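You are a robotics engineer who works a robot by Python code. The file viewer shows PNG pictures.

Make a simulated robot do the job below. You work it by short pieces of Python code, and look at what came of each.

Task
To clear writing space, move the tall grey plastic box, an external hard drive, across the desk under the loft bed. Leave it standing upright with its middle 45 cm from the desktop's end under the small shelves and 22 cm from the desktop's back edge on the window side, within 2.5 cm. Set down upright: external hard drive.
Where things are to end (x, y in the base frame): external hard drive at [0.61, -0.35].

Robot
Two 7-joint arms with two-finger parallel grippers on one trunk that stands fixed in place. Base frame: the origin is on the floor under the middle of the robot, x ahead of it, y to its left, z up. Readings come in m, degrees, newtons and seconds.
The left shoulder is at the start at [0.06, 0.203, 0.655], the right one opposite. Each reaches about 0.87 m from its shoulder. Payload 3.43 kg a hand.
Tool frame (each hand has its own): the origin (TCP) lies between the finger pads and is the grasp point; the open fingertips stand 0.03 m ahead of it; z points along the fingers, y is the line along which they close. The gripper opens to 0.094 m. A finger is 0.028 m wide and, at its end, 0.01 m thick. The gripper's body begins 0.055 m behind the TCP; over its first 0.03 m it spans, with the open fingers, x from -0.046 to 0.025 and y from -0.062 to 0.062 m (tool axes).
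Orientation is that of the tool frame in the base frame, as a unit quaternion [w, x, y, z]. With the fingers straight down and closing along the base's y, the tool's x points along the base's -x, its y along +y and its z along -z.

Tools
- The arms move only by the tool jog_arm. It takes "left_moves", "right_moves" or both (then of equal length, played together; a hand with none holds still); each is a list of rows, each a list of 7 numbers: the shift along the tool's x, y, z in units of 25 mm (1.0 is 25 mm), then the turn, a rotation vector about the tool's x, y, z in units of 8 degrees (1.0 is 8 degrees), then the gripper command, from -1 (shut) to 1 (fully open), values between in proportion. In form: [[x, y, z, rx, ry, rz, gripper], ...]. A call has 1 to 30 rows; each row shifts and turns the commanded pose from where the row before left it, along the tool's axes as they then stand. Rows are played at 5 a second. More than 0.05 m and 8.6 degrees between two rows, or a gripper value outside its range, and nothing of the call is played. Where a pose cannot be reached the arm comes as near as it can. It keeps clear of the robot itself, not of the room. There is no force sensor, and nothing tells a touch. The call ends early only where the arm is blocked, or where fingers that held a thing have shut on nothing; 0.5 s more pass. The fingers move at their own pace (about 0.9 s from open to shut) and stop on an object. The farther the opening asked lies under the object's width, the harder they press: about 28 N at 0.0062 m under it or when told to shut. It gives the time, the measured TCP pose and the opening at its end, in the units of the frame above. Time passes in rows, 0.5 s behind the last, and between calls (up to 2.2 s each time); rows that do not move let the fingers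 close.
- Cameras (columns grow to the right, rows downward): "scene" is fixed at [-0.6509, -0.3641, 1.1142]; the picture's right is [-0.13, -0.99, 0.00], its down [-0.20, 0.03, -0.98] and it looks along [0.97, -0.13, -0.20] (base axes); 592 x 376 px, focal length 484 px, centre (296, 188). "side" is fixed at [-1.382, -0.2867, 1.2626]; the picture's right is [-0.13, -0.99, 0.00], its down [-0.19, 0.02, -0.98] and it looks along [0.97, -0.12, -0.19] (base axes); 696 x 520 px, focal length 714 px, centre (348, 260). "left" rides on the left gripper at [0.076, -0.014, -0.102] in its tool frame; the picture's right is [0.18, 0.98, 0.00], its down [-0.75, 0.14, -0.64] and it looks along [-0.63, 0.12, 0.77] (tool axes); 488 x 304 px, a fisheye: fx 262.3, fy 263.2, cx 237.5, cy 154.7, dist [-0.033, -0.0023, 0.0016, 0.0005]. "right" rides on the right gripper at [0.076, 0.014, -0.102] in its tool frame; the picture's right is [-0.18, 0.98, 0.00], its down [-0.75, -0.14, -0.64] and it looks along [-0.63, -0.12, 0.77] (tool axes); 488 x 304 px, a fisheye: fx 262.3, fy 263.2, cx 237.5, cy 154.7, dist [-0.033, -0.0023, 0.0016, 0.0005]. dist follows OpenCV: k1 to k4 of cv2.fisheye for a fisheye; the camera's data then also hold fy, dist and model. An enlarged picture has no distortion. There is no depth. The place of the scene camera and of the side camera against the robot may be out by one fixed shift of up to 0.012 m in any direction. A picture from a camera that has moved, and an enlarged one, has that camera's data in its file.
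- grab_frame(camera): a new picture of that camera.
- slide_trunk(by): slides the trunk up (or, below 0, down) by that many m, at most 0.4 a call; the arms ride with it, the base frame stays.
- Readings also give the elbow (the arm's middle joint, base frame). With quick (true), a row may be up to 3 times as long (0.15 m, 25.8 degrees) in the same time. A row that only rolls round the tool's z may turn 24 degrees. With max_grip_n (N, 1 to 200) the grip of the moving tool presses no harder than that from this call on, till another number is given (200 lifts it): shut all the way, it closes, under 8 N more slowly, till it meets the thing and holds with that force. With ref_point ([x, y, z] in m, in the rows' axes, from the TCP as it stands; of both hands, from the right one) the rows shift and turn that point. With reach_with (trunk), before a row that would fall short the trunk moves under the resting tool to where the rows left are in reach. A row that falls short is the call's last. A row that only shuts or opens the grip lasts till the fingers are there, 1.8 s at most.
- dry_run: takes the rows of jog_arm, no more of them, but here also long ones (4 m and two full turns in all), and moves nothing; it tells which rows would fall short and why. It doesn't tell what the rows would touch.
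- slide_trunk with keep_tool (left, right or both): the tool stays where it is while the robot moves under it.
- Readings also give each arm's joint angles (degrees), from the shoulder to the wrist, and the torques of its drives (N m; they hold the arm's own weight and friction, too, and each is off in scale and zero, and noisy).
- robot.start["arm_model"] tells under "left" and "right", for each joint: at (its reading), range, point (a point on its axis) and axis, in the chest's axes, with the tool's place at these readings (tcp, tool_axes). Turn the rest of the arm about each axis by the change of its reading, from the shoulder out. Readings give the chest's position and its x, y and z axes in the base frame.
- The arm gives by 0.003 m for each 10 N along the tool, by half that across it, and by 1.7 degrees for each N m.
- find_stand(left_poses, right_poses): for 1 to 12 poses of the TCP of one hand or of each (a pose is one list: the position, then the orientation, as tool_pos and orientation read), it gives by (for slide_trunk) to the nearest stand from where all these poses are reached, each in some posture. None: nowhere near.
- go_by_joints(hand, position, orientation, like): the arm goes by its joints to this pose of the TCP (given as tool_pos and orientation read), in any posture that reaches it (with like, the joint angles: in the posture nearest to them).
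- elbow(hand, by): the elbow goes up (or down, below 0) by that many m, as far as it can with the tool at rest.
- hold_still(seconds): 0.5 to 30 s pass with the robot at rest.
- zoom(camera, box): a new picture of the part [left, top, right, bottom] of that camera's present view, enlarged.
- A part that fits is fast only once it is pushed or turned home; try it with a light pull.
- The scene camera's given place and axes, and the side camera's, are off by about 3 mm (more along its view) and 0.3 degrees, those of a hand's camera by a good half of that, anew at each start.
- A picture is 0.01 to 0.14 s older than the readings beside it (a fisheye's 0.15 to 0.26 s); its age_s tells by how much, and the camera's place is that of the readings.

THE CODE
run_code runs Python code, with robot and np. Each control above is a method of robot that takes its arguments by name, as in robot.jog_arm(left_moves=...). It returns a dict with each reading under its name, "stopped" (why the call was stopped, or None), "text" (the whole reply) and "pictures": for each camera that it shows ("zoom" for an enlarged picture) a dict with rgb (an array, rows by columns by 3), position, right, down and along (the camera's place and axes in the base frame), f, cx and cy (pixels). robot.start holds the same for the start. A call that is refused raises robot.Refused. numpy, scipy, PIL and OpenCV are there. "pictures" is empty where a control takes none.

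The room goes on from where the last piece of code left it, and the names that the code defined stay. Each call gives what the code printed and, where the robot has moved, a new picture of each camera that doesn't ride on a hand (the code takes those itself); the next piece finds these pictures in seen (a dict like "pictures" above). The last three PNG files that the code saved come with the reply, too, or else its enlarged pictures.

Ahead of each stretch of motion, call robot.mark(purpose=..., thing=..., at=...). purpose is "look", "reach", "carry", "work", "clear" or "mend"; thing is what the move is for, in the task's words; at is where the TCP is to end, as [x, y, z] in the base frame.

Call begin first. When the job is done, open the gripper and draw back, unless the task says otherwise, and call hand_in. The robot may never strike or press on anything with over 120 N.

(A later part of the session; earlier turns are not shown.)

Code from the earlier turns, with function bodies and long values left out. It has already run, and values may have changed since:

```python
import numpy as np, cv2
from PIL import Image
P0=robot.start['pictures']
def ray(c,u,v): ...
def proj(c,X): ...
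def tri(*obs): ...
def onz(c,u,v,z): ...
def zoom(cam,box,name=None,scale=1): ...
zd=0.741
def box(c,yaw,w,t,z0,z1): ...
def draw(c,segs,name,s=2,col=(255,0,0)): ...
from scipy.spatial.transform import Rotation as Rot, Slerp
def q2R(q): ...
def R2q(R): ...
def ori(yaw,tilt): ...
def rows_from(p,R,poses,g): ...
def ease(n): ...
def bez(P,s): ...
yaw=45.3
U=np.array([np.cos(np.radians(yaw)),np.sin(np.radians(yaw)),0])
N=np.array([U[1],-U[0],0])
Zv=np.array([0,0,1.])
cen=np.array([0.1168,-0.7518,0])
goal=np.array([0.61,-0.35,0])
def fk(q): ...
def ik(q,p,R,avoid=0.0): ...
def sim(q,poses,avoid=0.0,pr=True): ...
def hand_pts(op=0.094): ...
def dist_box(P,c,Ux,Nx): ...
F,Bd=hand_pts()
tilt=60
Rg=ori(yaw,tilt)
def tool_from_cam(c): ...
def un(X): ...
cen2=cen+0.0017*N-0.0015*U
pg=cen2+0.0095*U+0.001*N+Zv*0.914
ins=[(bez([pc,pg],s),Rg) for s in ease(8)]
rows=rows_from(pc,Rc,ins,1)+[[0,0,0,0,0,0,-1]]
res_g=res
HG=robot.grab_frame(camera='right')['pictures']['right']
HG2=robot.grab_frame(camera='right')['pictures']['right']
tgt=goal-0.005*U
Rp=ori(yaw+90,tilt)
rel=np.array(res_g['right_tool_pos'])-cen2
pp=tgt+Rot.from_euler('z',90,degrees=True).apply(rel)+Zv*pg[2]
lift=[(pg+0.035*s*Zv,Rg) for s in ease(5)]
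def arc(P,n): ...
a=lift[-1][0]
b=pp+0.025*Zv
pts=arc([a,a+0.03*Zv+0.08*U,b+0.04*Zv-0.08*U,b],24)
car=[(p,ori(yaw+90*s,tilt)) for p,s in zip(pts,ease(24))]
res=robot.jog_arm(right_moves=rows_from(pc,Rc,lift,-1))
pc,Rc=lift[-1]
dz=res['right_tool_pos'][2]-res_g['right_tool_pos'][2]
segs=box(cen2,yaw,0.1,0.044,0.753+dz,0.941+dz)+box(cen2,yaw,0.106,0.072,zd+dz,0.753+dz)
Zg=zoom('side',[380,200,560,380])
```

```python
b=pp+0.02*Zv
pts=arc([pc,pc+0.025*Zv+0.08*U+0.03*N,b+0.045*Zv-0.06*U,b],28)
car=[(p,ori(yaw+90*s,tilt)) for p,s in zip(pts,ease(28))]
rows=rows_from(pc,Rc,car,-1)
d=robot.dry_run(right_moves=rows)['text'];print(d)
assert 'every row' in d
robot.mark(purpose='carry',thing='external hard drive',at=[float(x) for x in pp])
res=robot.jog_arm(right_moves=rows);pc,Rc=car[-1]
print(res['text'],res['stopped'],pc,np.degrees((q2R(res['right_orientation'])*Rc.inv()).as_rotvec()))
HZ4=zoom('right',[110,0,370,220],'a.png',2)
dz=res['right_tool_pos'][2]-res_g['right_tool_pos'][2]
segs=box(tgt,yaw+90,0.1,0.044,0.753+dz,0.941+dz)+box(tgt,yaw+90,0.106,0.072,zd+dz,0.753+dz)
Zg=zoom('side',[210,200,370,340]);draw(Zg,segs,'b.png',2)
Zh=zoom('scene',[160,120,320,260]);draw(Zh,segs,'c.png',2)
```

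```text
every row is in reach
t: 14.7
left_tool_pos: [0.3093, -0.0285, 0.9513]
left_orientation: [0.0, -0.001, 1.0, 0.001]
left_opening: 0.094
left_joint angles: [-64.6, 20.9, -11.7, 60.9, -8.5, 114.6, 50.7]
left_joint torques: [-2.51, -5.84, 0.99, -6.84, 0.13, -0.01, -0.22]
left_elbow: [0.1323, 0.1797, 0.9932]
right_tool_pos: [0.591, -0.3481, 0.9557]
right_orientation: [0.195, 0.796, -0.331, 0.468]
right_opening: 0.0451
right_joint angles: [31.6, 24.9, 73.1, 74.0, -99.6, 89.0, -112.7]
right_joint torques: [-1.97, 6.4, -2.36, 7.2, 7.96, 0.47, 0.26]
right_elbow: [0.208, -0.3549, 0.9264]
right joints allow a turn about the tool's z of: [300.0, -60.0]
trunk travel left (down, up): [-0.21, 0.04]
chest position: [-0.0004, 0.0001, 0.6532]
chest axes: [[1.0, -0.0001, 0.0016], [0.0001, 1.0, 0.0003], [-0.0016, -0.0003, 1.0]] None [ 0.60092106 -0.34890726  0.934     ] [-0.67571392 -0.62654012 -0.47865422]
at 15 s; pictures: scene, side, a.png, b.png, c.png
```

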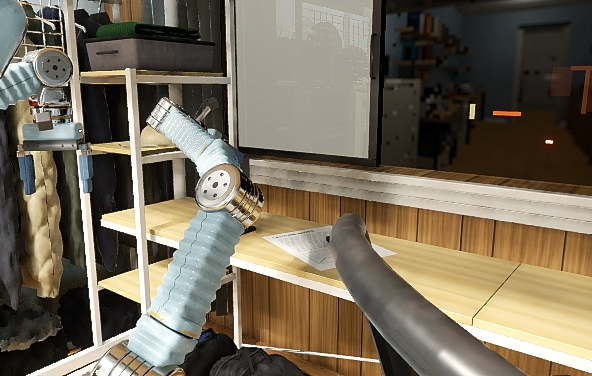

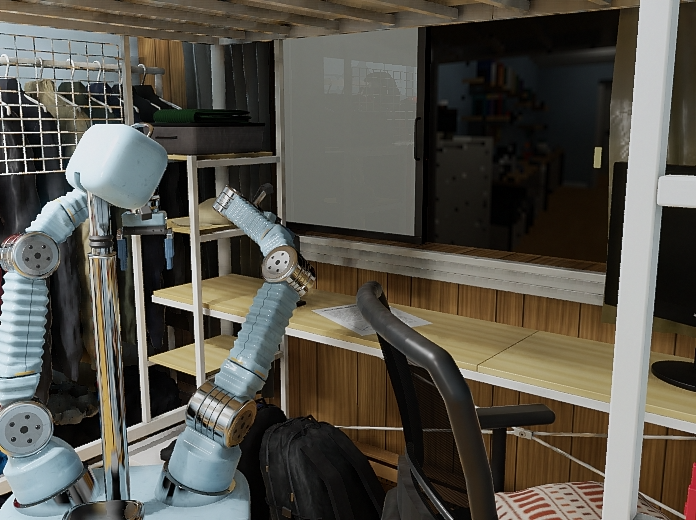

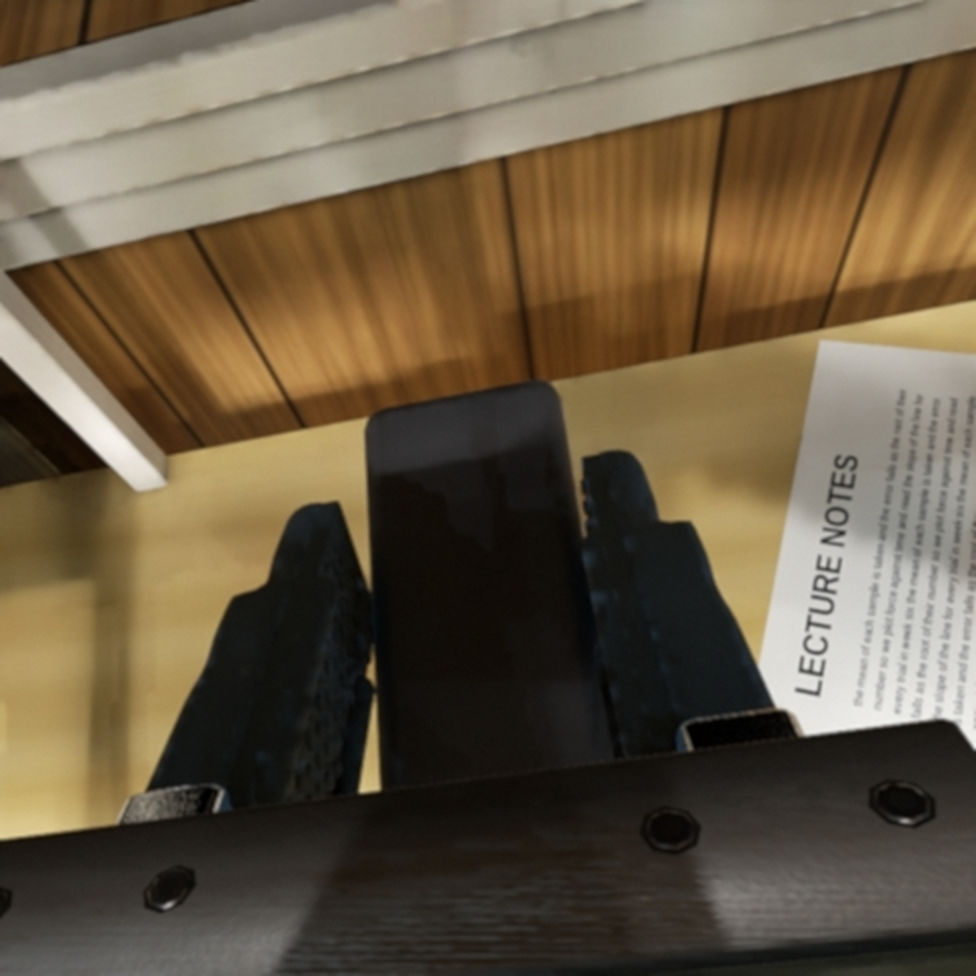

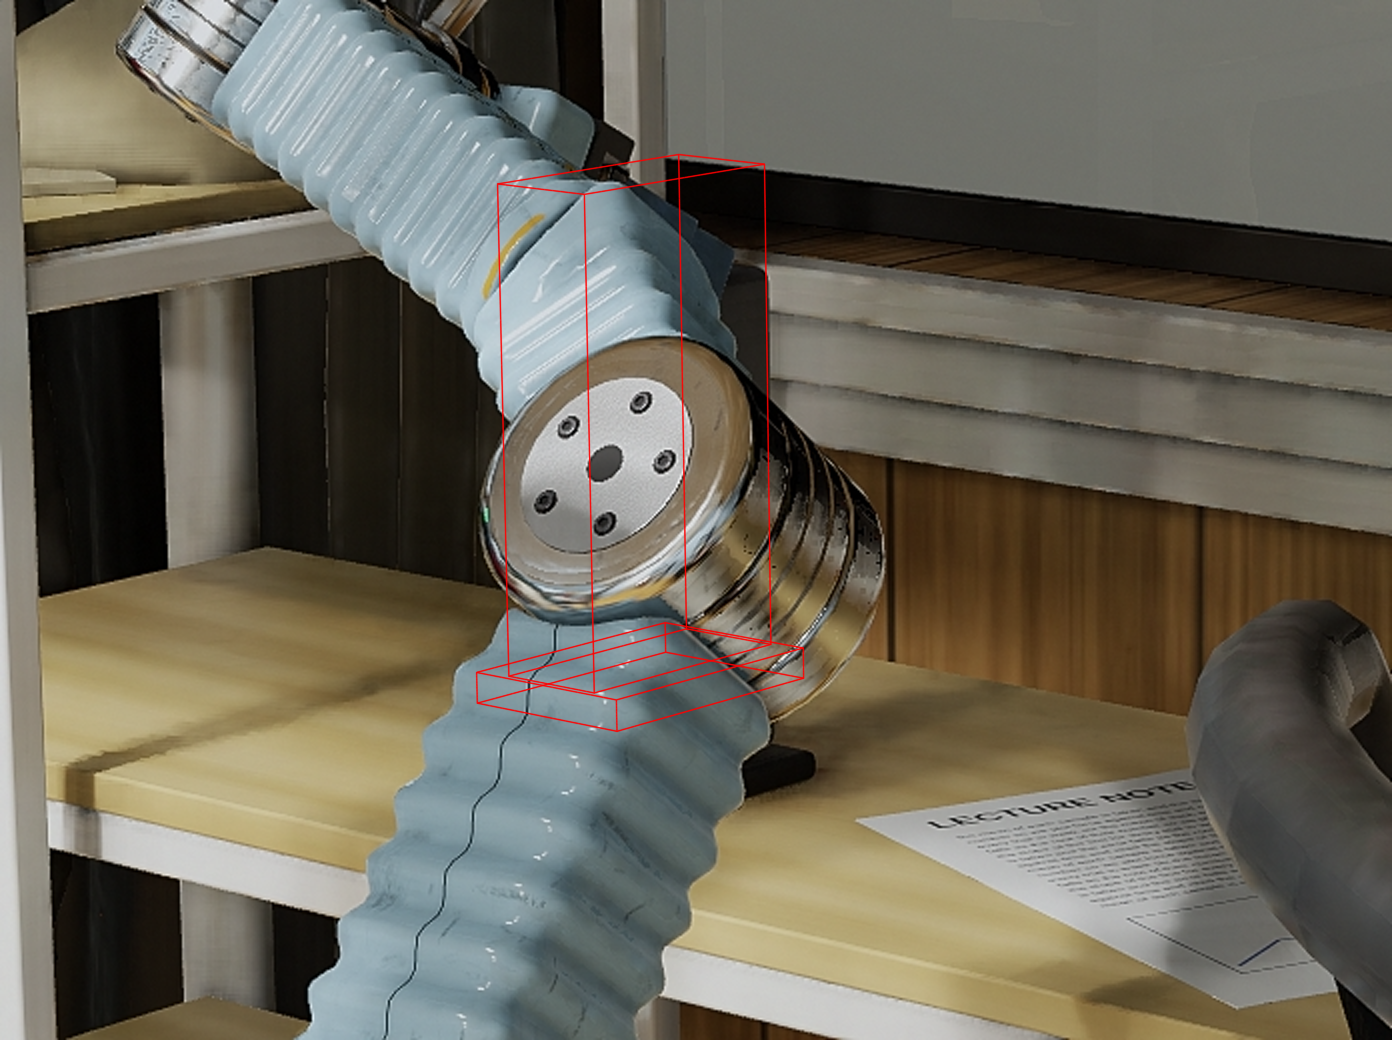

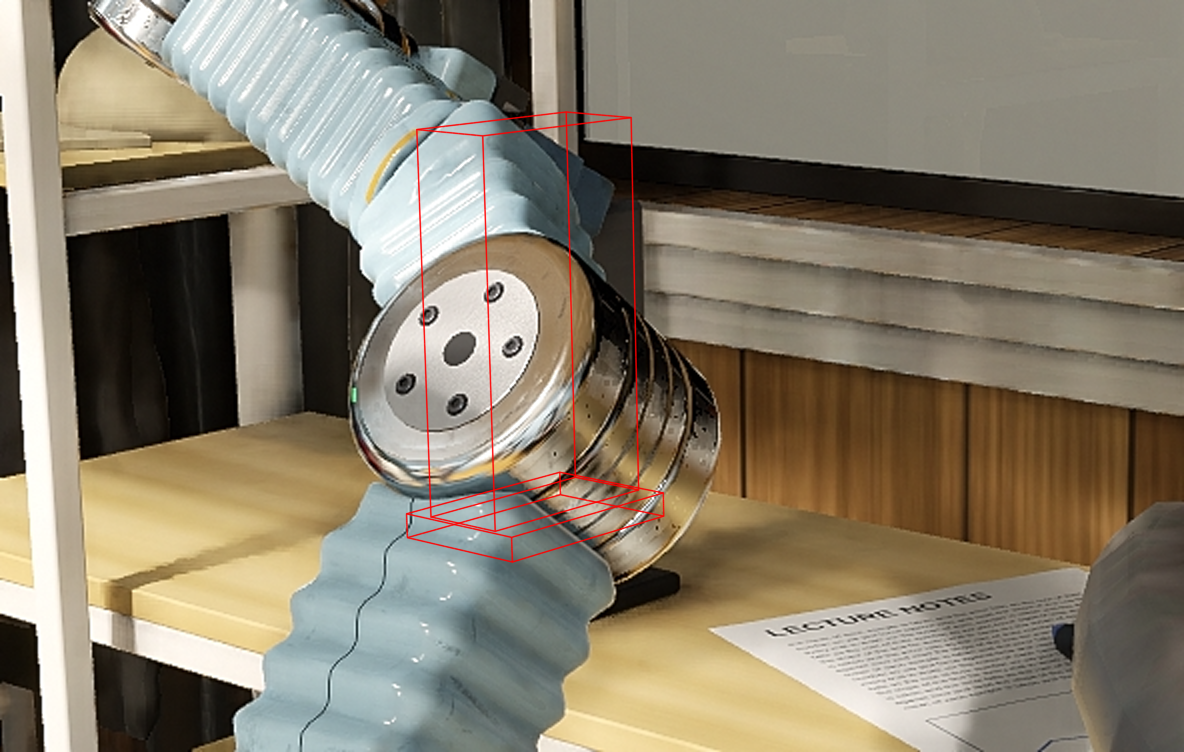

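```python
qn=res['right_joint angles'];pf,Rf,ps,ax=fk(qn)
J=np.cross(ax,pf-ps);print(J.round(3))
for nm,u,v,z in [('L far',366,430,0.937),('L near',382,790,0.937),('R far',557,392,0.937),('R near',614,755,0.937),('far',455,396,0.938),('back edge',220,443,zd),('back edge',780,337,zd),('back edge',950,306,zd)]:
    X=onz(HZ4,u/2,v/2,z);print(nm,X,round((X-goal)@U,4),round((X-goal)@N,4))
segs=box(tgt,yaw+90,0.1,0.044,0.753,0.941)+box(tgt,yaw+90,0.106,0.072,zd,0.753)
draw(HZ4,segs,'a.png',2)
ZL=zoom('left',[0,110,130,300]);draw(ZL,segs,'b.png',2)
Zh=zoom('scene',[200,145,300,250]);draw(Zh,segs,'c.png',2)
print(HZ4['position'],np.array(res['right_tool_pos'])+q2R(res['right_orientation']).apply([0.076,0.014,-0.102]),robot.grab_frame(camera='right')['pictures']['right']['position'])
```

```text
[[-0.032 -0.501 -0.182]
 [ 0.283 -0.002 -0.502]
 [-0.044  0.307  0.224]
 [ 0.01   0.255 -0.206]
 [-0.009  0.12  -0.166]
 [-0.161 -0.107 -0.069]
 [-0.     0.    -0.   ]]
L far [ 0.6527 -0.3753  0.937 ] 0.0121 0.0481
L near [ 0.5948 -0.3169  0.937 ] 0.0128 -0.0341
R far [ 0.6226 -0.4062  0.937 ] -0.0311 0.0485
R near [ 0.5651 -0.3479  0.937 ] -0.0301 -0.0334
far [ 0.6407 -0.3928  0.938 ] -0.0088 0.0519
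back edge [ 0.876  -0.4025  0.741 ] 0.1498 0.226
back edge [ 0.6568 -0.6219  0.741 ] -0.1603 0.2245
back edge [ 0.5969 -0.6808  0.741 ] -0.2443 0.2234
[ 0.546  -0.3198  1.0714] [ 0.54432167 -0.32088763  1.07170267] [ 0.546  -0.3198  1.0714]
at 15 s; pictures: a.png, b.png, c.png
```

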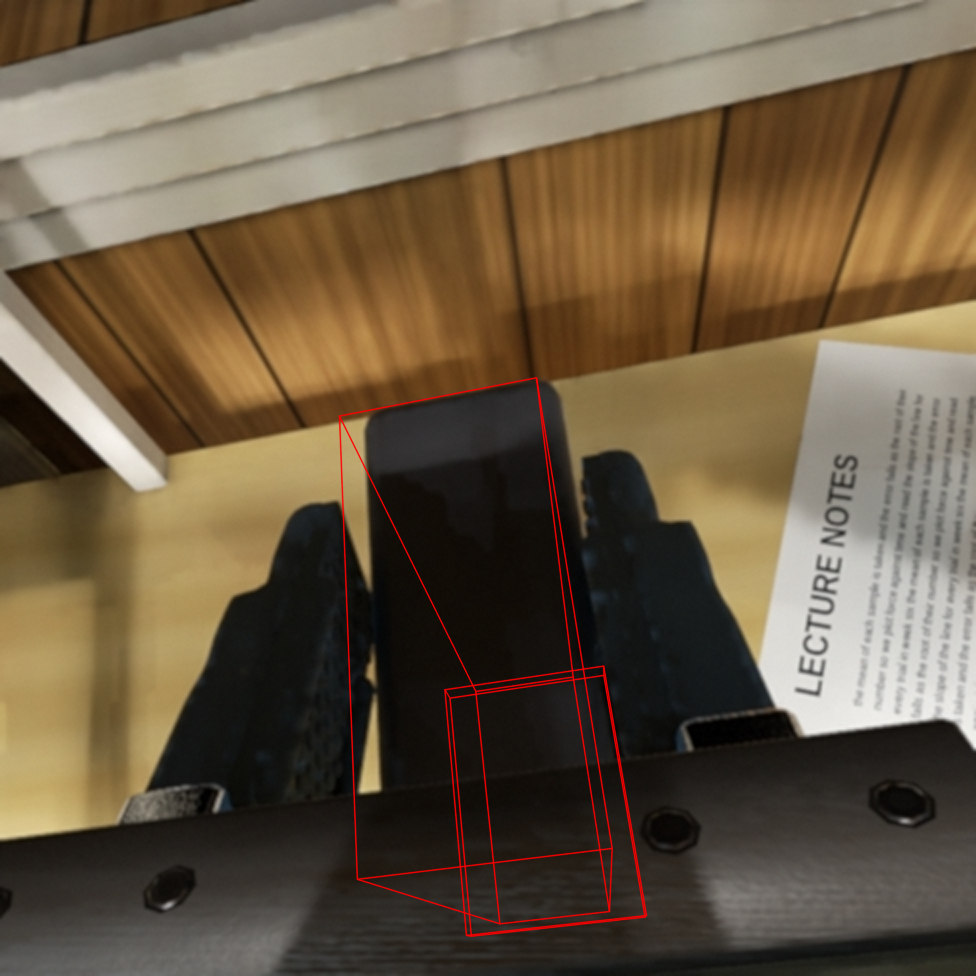

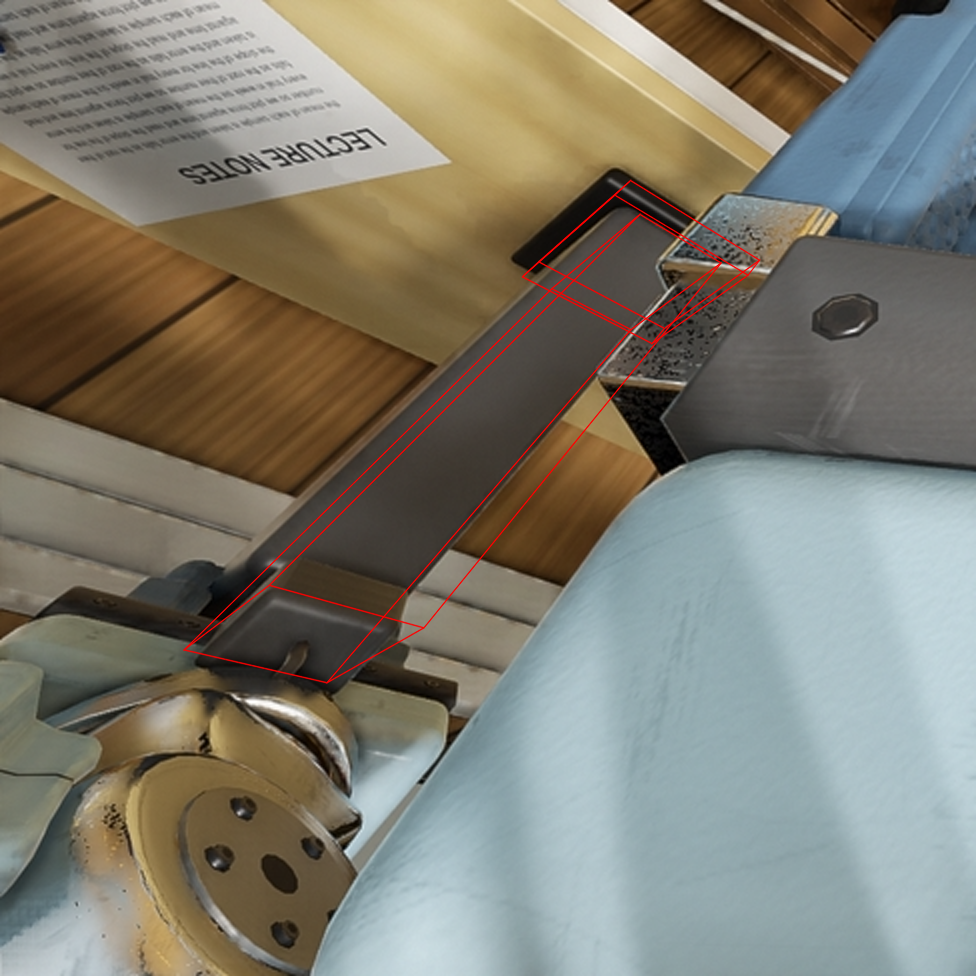

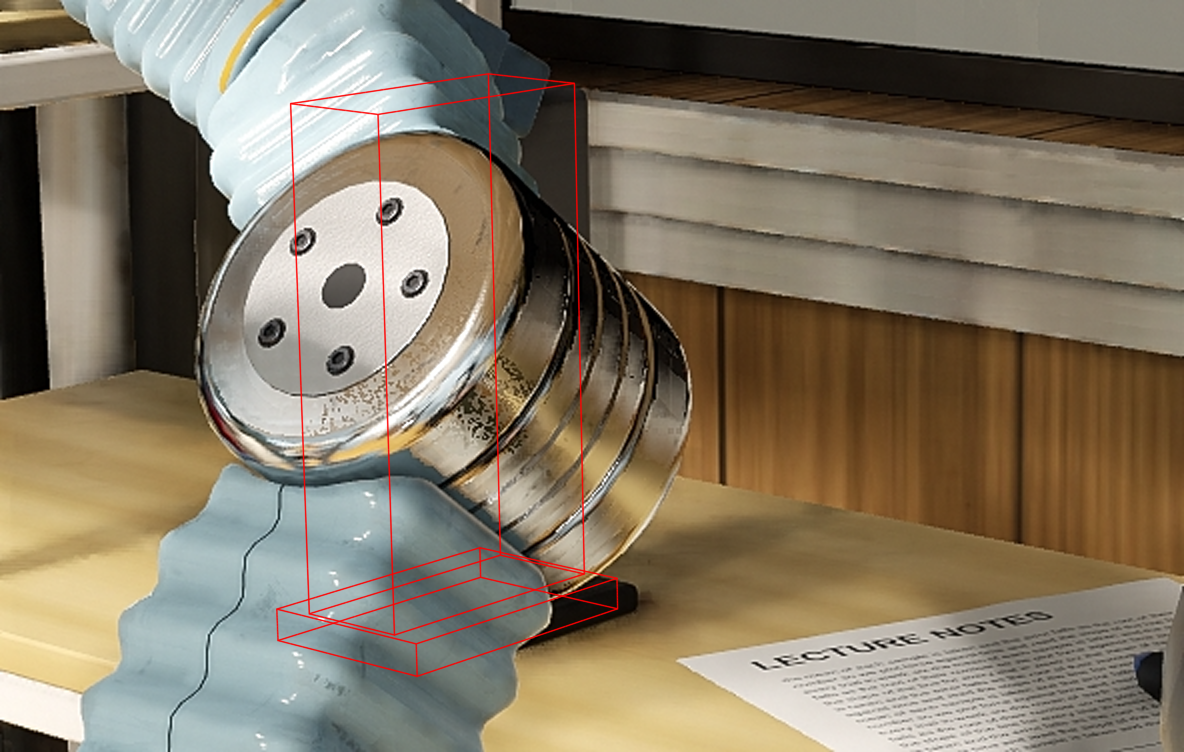

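```python
res_p=res
pm=np.array(res['right_tool_pos']);Rm=q2R(res['right_orientation'])
aim=pm+np.array([0.001,0,-0.0025])
robot.mark(purpose='mend',thing='external hard drive',at=[float(x) for x in pm])
sl=Slerp([0,1],Rot.concatenate([Rc,Rm]))
pA=pc.copy()
st=[(pA+(aim-pA)*0.25,sl(0.25))]
res=robot.jog_arm(right_moves=rows_from(pc,Rc,st,-1));pc,Rc=st[-1]
def show(res): print(res['stopped'],res['t'],res['right_tool_pos'],res['right_orientation'],res['right_opening'],res['right_joint torques'])
show(res)
if res['right_tool_pos'][2]-pm[2]<0.003 and res['right_joint torques'][4]>3:
    st=[(pA+(aim-pA)*s,sl(s)) for s in (0.55,0.85,1.0)]
    res=robot.jog_arm(right_moves=rows_from(pc,Rc,st,-1));pc,Rc=st[-1]
    show(res)
HZ5=zoom('right',[110,0,370,220]);draw(HZ5,segs,'a.png',2)
ZL=zoom('left',[0,110,130,300]);draw(ZL,segs,'b.png',2)
```

```text
None 15.1 [0.591, -0.348, 0.9557] [0.194, 0.796, -0.33, 0.468] 0.0451 [-2.03, 3.33, 0.11, 5.93, 7.08, 0.62, 0.11]
None 16.2 [0.5907, -0.3464, 0.9558] [0.195, 0.797, -0.33, 0.467] 0.0451 [-4.05, -11.55, 8.45, -7.02, -2.2, -0.74, -0.04]
at 16 s; pictures: scene, side, a.png, b.png
```

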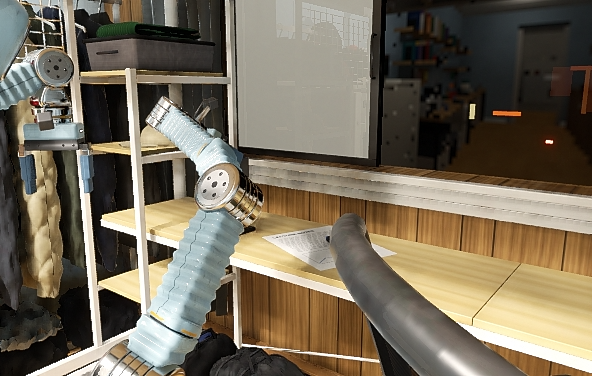

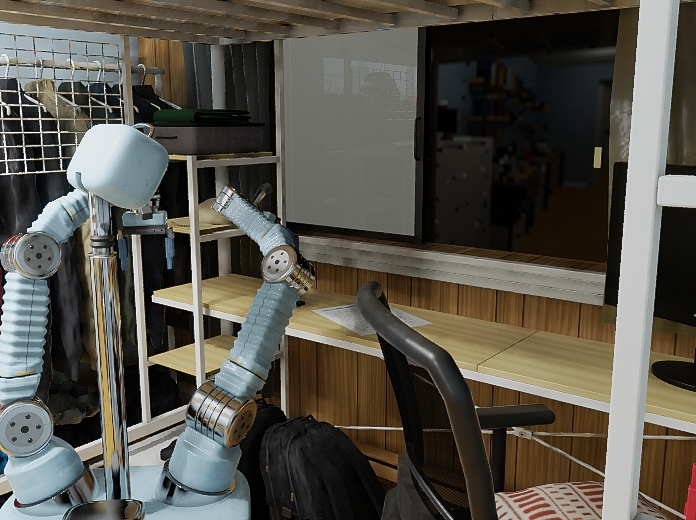

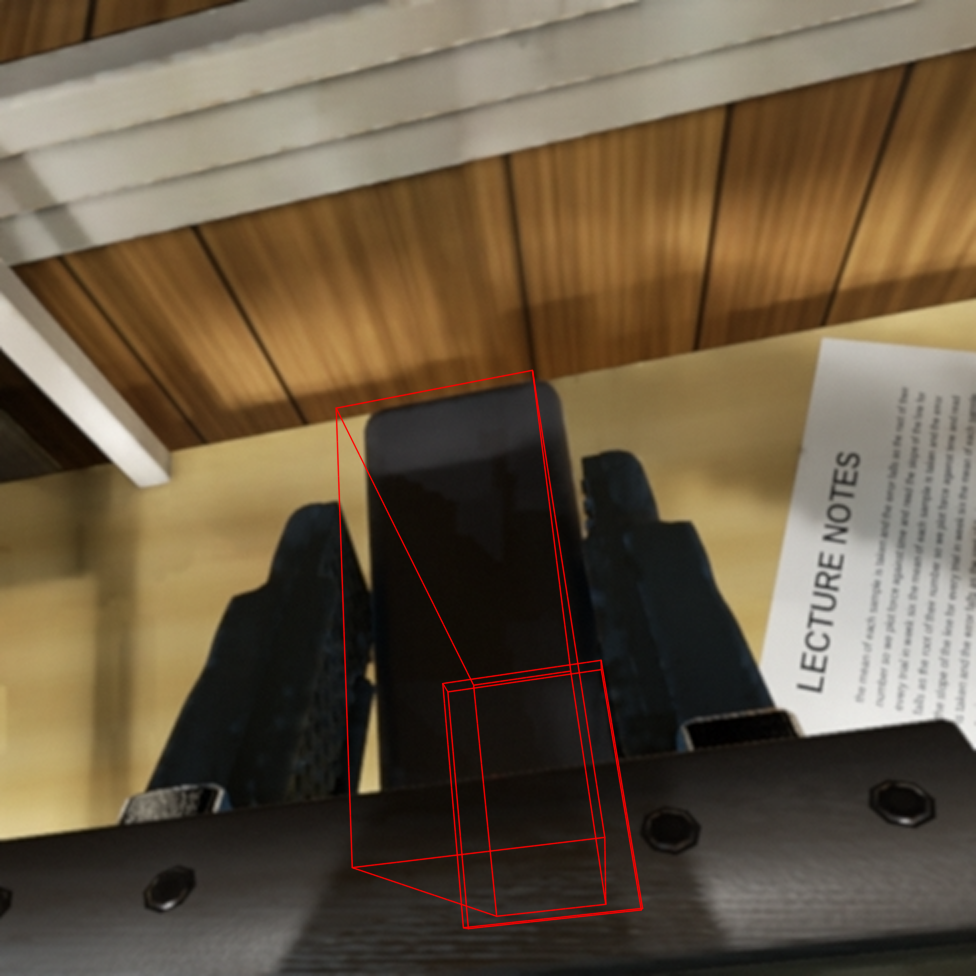

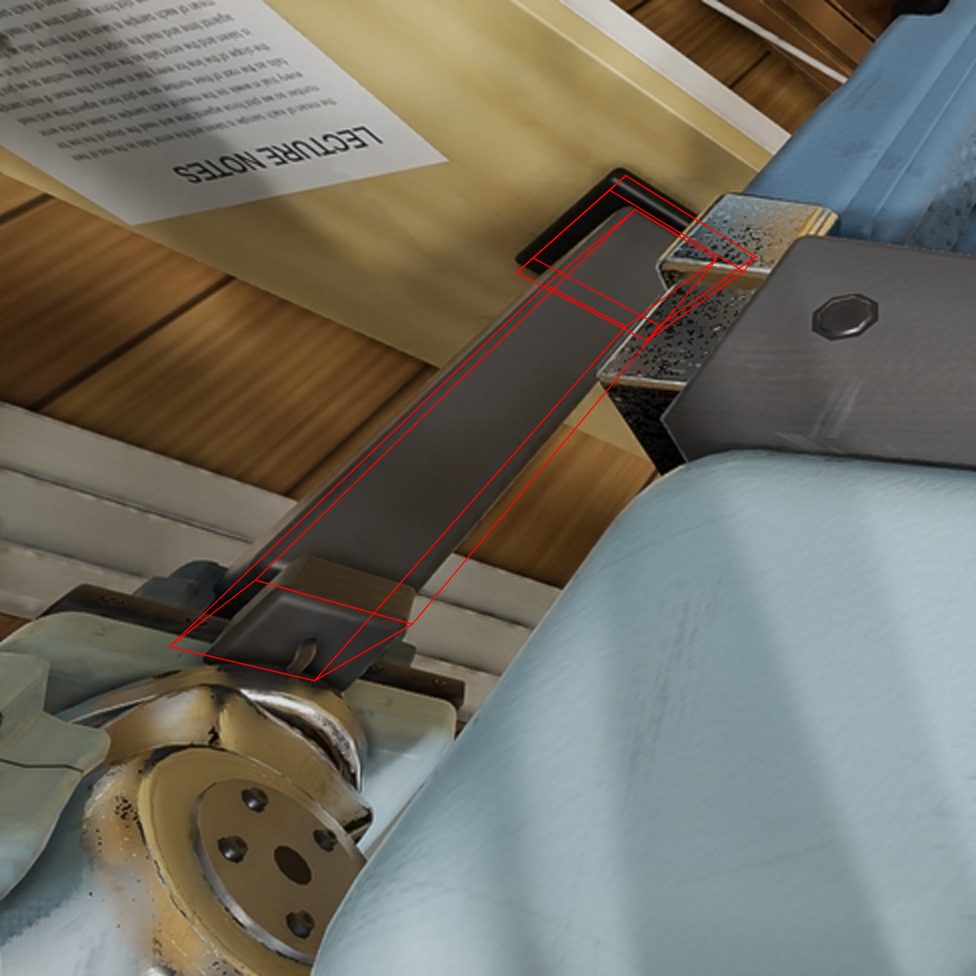

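```python
cnow=goal-0.009*U
end=pc+0.06*Zv-0.11*N-0.15*U
pts=arc([pc,pc+0.055*Zv-0.03*N,pc+0.06*Zv-0.075*N-0.02*U,end],12)
ret=[(p,Rc) for p in pts]
cl=[round(min(dist_box(p+R.apply(F),cnow,N,U),dist_box(p+R.apply(Bd),cnow,N,U)),3) for p,R in ret];print(cl)
sim(res['right_joint angles'],ret)
rows=[[0,0,0,0,0,0,1]]+rows_from(pc,Rc,ret,1)
d=robot.dry_run(right_moves=rows)['text'];print(d)
assert 'every row' in d and min(cl)>0.02
robot.mark(purpose='clear',thing='external hard drive',at=[float(x) for x in end])
res=robot.jog_arm(right_moves=rows);pc,Rc=ret[-1];show(res)
segs=box(goal,yaw+90,0.1,0.044,0.753,0.941)+box(goal,yaw+90,0.106,0.072,zd,0.753)
HF=robot.grab_frame(camera='right')['pictures']['right'];draw(HF,segs,'a.png',2)
ZL=zoom('left',[0,110,130,300]);draw(ZL,segs,'b.png',2)
Zh=zoom('side',[220,220,360,340]);draw(Zh,segs,'c.png',2)
```

```text
[np.float64(0.024), np.float64(0.024), np.float64(0.025), np.float64(0.029), np.float64(0.036), np.float64(0.044), np.float64(0.052), np.float64(0.063), np.float64(0.077), np.float64(0.091), np.float64(0.099), np.float64(0.103)]
[ 0.591 -0.347  0.956] [  32.   24.   73.   75.  -99.   89. -112.] 0.0 el [ 0.21 -0.36  0.93] wr [ 0.46 -0.22  1.06]
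[ 0.586 -0.343  0.966] [  31.   24.   73.   73.  -98.   90. -113.] 0.0 el [ 0.21 -0.35  0.93] wr [ 0.46 -0.22  1.07]
[ 0.577 -0.337  0.979] [  29.   23.   73.   72.  -98.   91. -114.] 0.0 el [ 0.2  -0.35  0.93] wr [ 0.45 -0.21  1.08]
[ 0.56  -0.331  0.993] [  30.   21.   74.   72.  -96.   93. -115.] 0.0 el [ 0.19 -0.34  0.94] wr [ 0.43 -0.2   1.09]
[ 0.536 -0.329  1.004] [  34.   16.   77.   75.  -92.   92. -115.] 0.0 el [ 0.17 -0.34  0.95] wr [ 0.41 -0.2   1.1 ]
[ 0.509 -0.334  1.009] [  46.    9.   83.   79.  -85.   88. -115.] 0.0 el [ 0.13 -0.34  0.97] wr [ 0.38 -0.21  1.11]
[ 0.481 -0.342  1.012] [  46.   32.  115.   83. -113.  115. -119.] 0.0 el [ 0.2 -0.4  0.9] wr [ 0.36 -0.21  1.11]
[ 0.457 -0.352  1.013] [  54.   30.  121.   86. -110.  115. -119.] 0.0 el [ 0.18 -0.41  0.9 ] wr [ 0.33 -0.22  1.11]
[ 0.437 -0.362  1.013] [  62.   30.  127.   89. -107.  115. -119.] 0.0 el [ 0.16 -0.42  0.9 ] wr [ 0.31 -0.23  1.11]
[ 0.421 -0.37   1.013] [  67.   30.  132.   91. -106.  115. -119.] 0.0 el [ 0.14 -0.43  0.9 ] wr [ 0.29 -0.24  1.11]
[ 0.412 -0.375  1.013] [  70.   30.  135.   92. -105.  115. -119.] 0.0 el [ 0.14 -0.43  0.9 ] wr [ 0.29 -0.25  1.11]
[ 0.408 -0.377  1.013] [  71.   30.  136.   92. -105.  115. -119.] 0.0 el [ 0.13 -0.43  0.9 ] wr [ 0.28 -0.25  1.11]
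every row is in reach
None 20.1 [0.407, -0.3753, 1.0166] [0.196, 0.796, -0.329, 0.468] 0.0939 [-0.75, -2.18, 0.7, -8.45, -0.7, -0.59, -0.01]
at 20 s; pictures: scene, side, a.png, b.png, c.png
```

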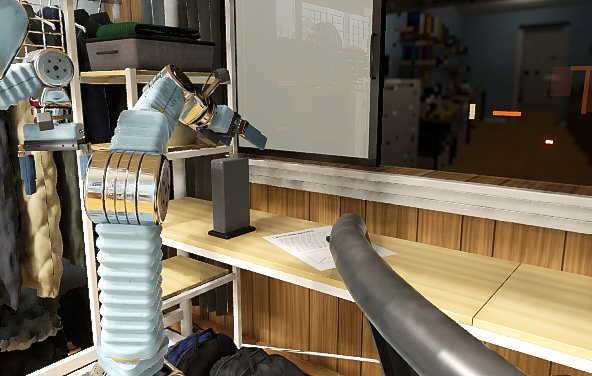

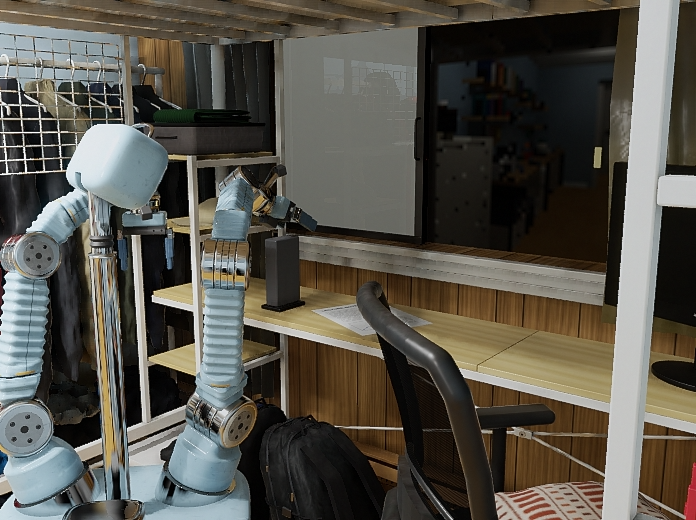

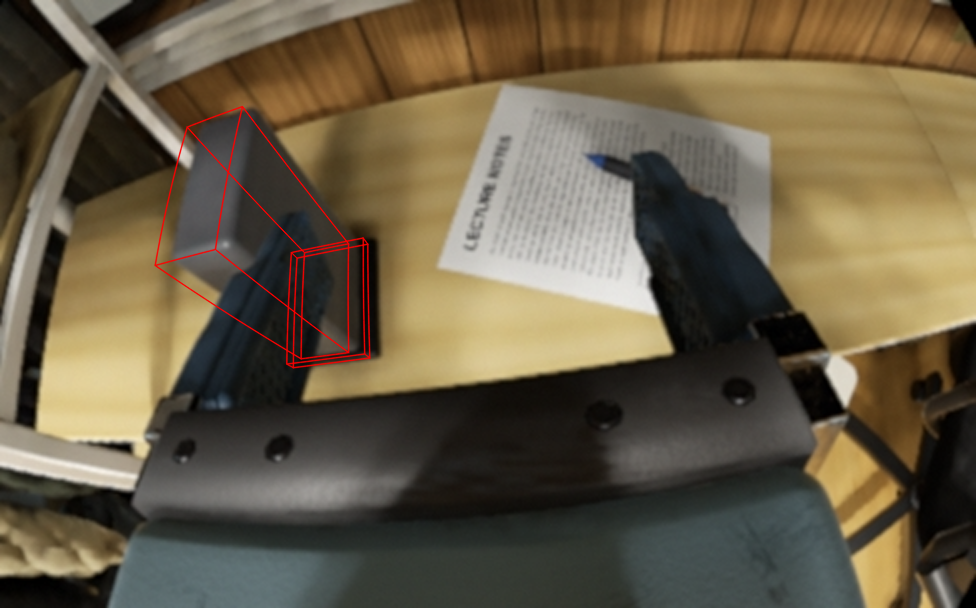

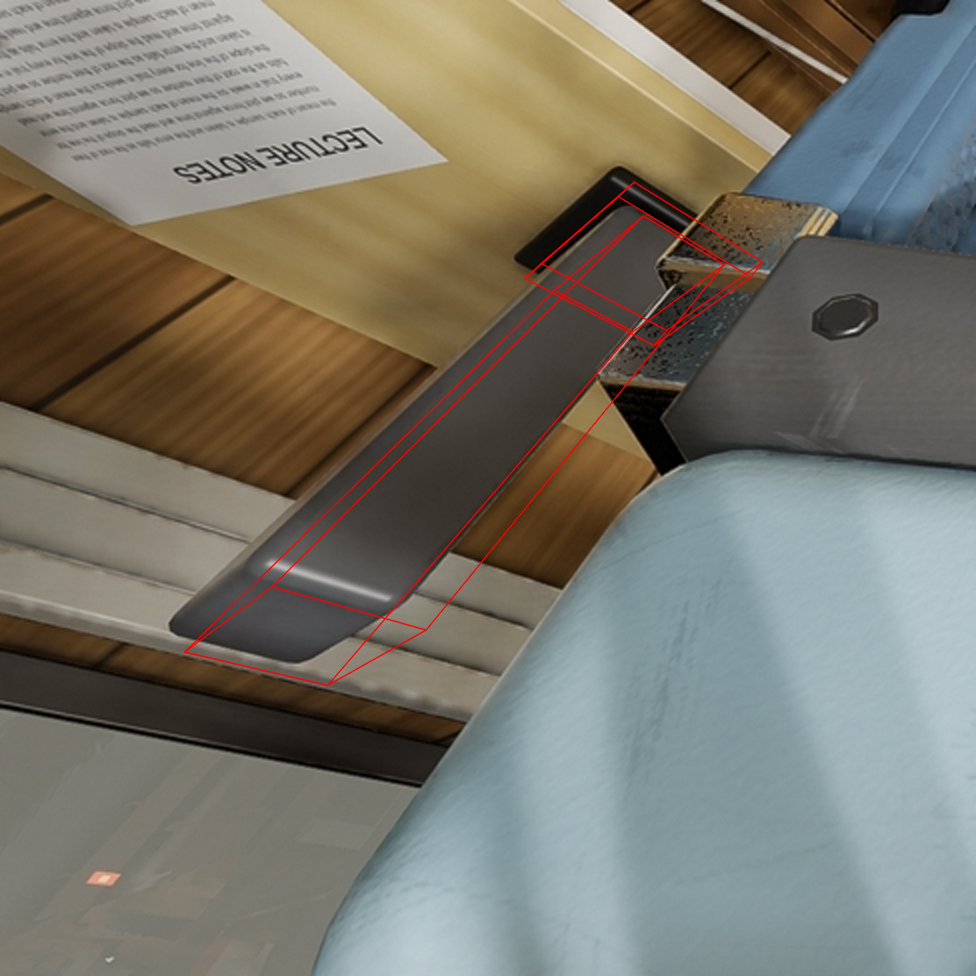

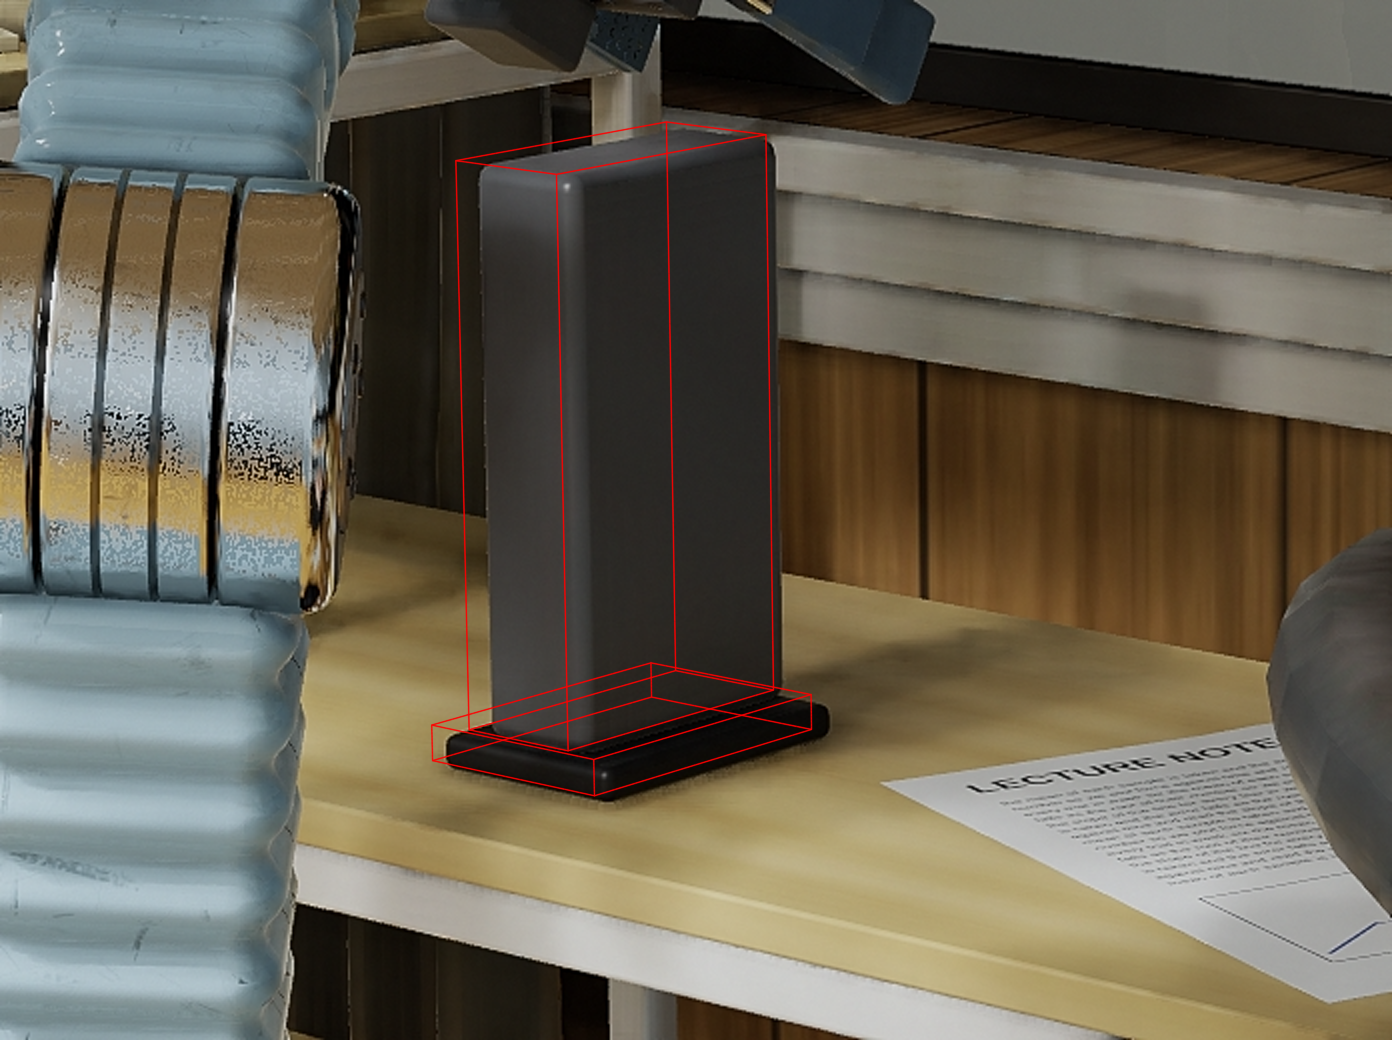

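```python
c1=onz(HF,379/2,237/2,0.746);c2=onz(HF,381/2,356/2,0.746)
cf=(c1+c2)/2+0.036*U;print('centre (right cam)',cf)
d1=onz(ZL,513/2,260/2,0.747);d2=onz(ZL,615/2,165/2,0.743);print('centre (left cam)',(d1+d2)/2+0.036*U)
for u,v in ((78,207),(50,310),(37,425)): print('end',(onz(HF,u/2,v/2,zd)-cf)@U)
for u,v in ((350,111),(600,68)): print('back',(onz(HF,u/2,v/2,zd)-cf)@N)
print('paper corner',onz(HF,438/2,267/2,zd),onz(Zh,880/2,782/2,zd))
a=P0['scene']['rgb'][200:290,240:410];b=seen['scene']['rgb'][200:290,240:410]
Image.fromarray(np.vstack([a,b])).resize((850,900),Image.LANCZOS).save('a.png')
```

```text
centre (right cam) [ 0.60127221 -0.35881122  0.746     ]
centre (left cam) [ 0.60032221 -0.35536122  0.745     ]
end 0.4438578316189369
end 0.4538068672247786
end 0.4498827308341032
back 0.22430528012405276
back 0.22323822333988524
paper corner [ 0.553  -0.4334  0.741 ] [ 0.5519 -0.4304  0.741 ]
at 20 s; pictures: a.png
```

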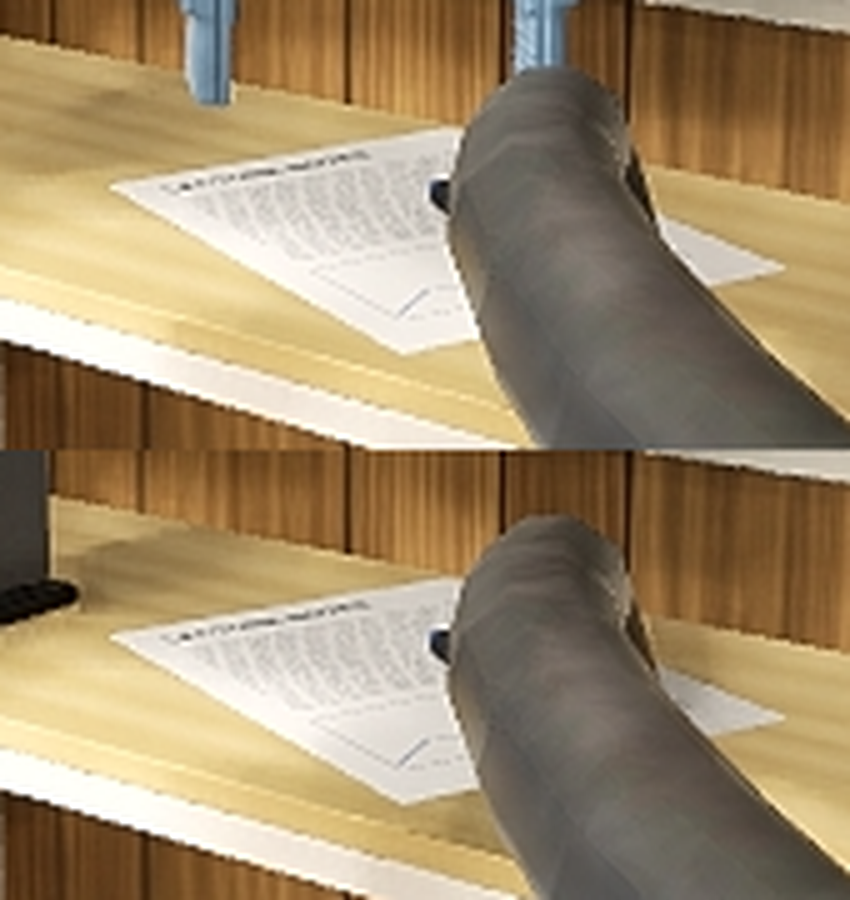

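Request:
hand_in()

```text
Handed in.
```

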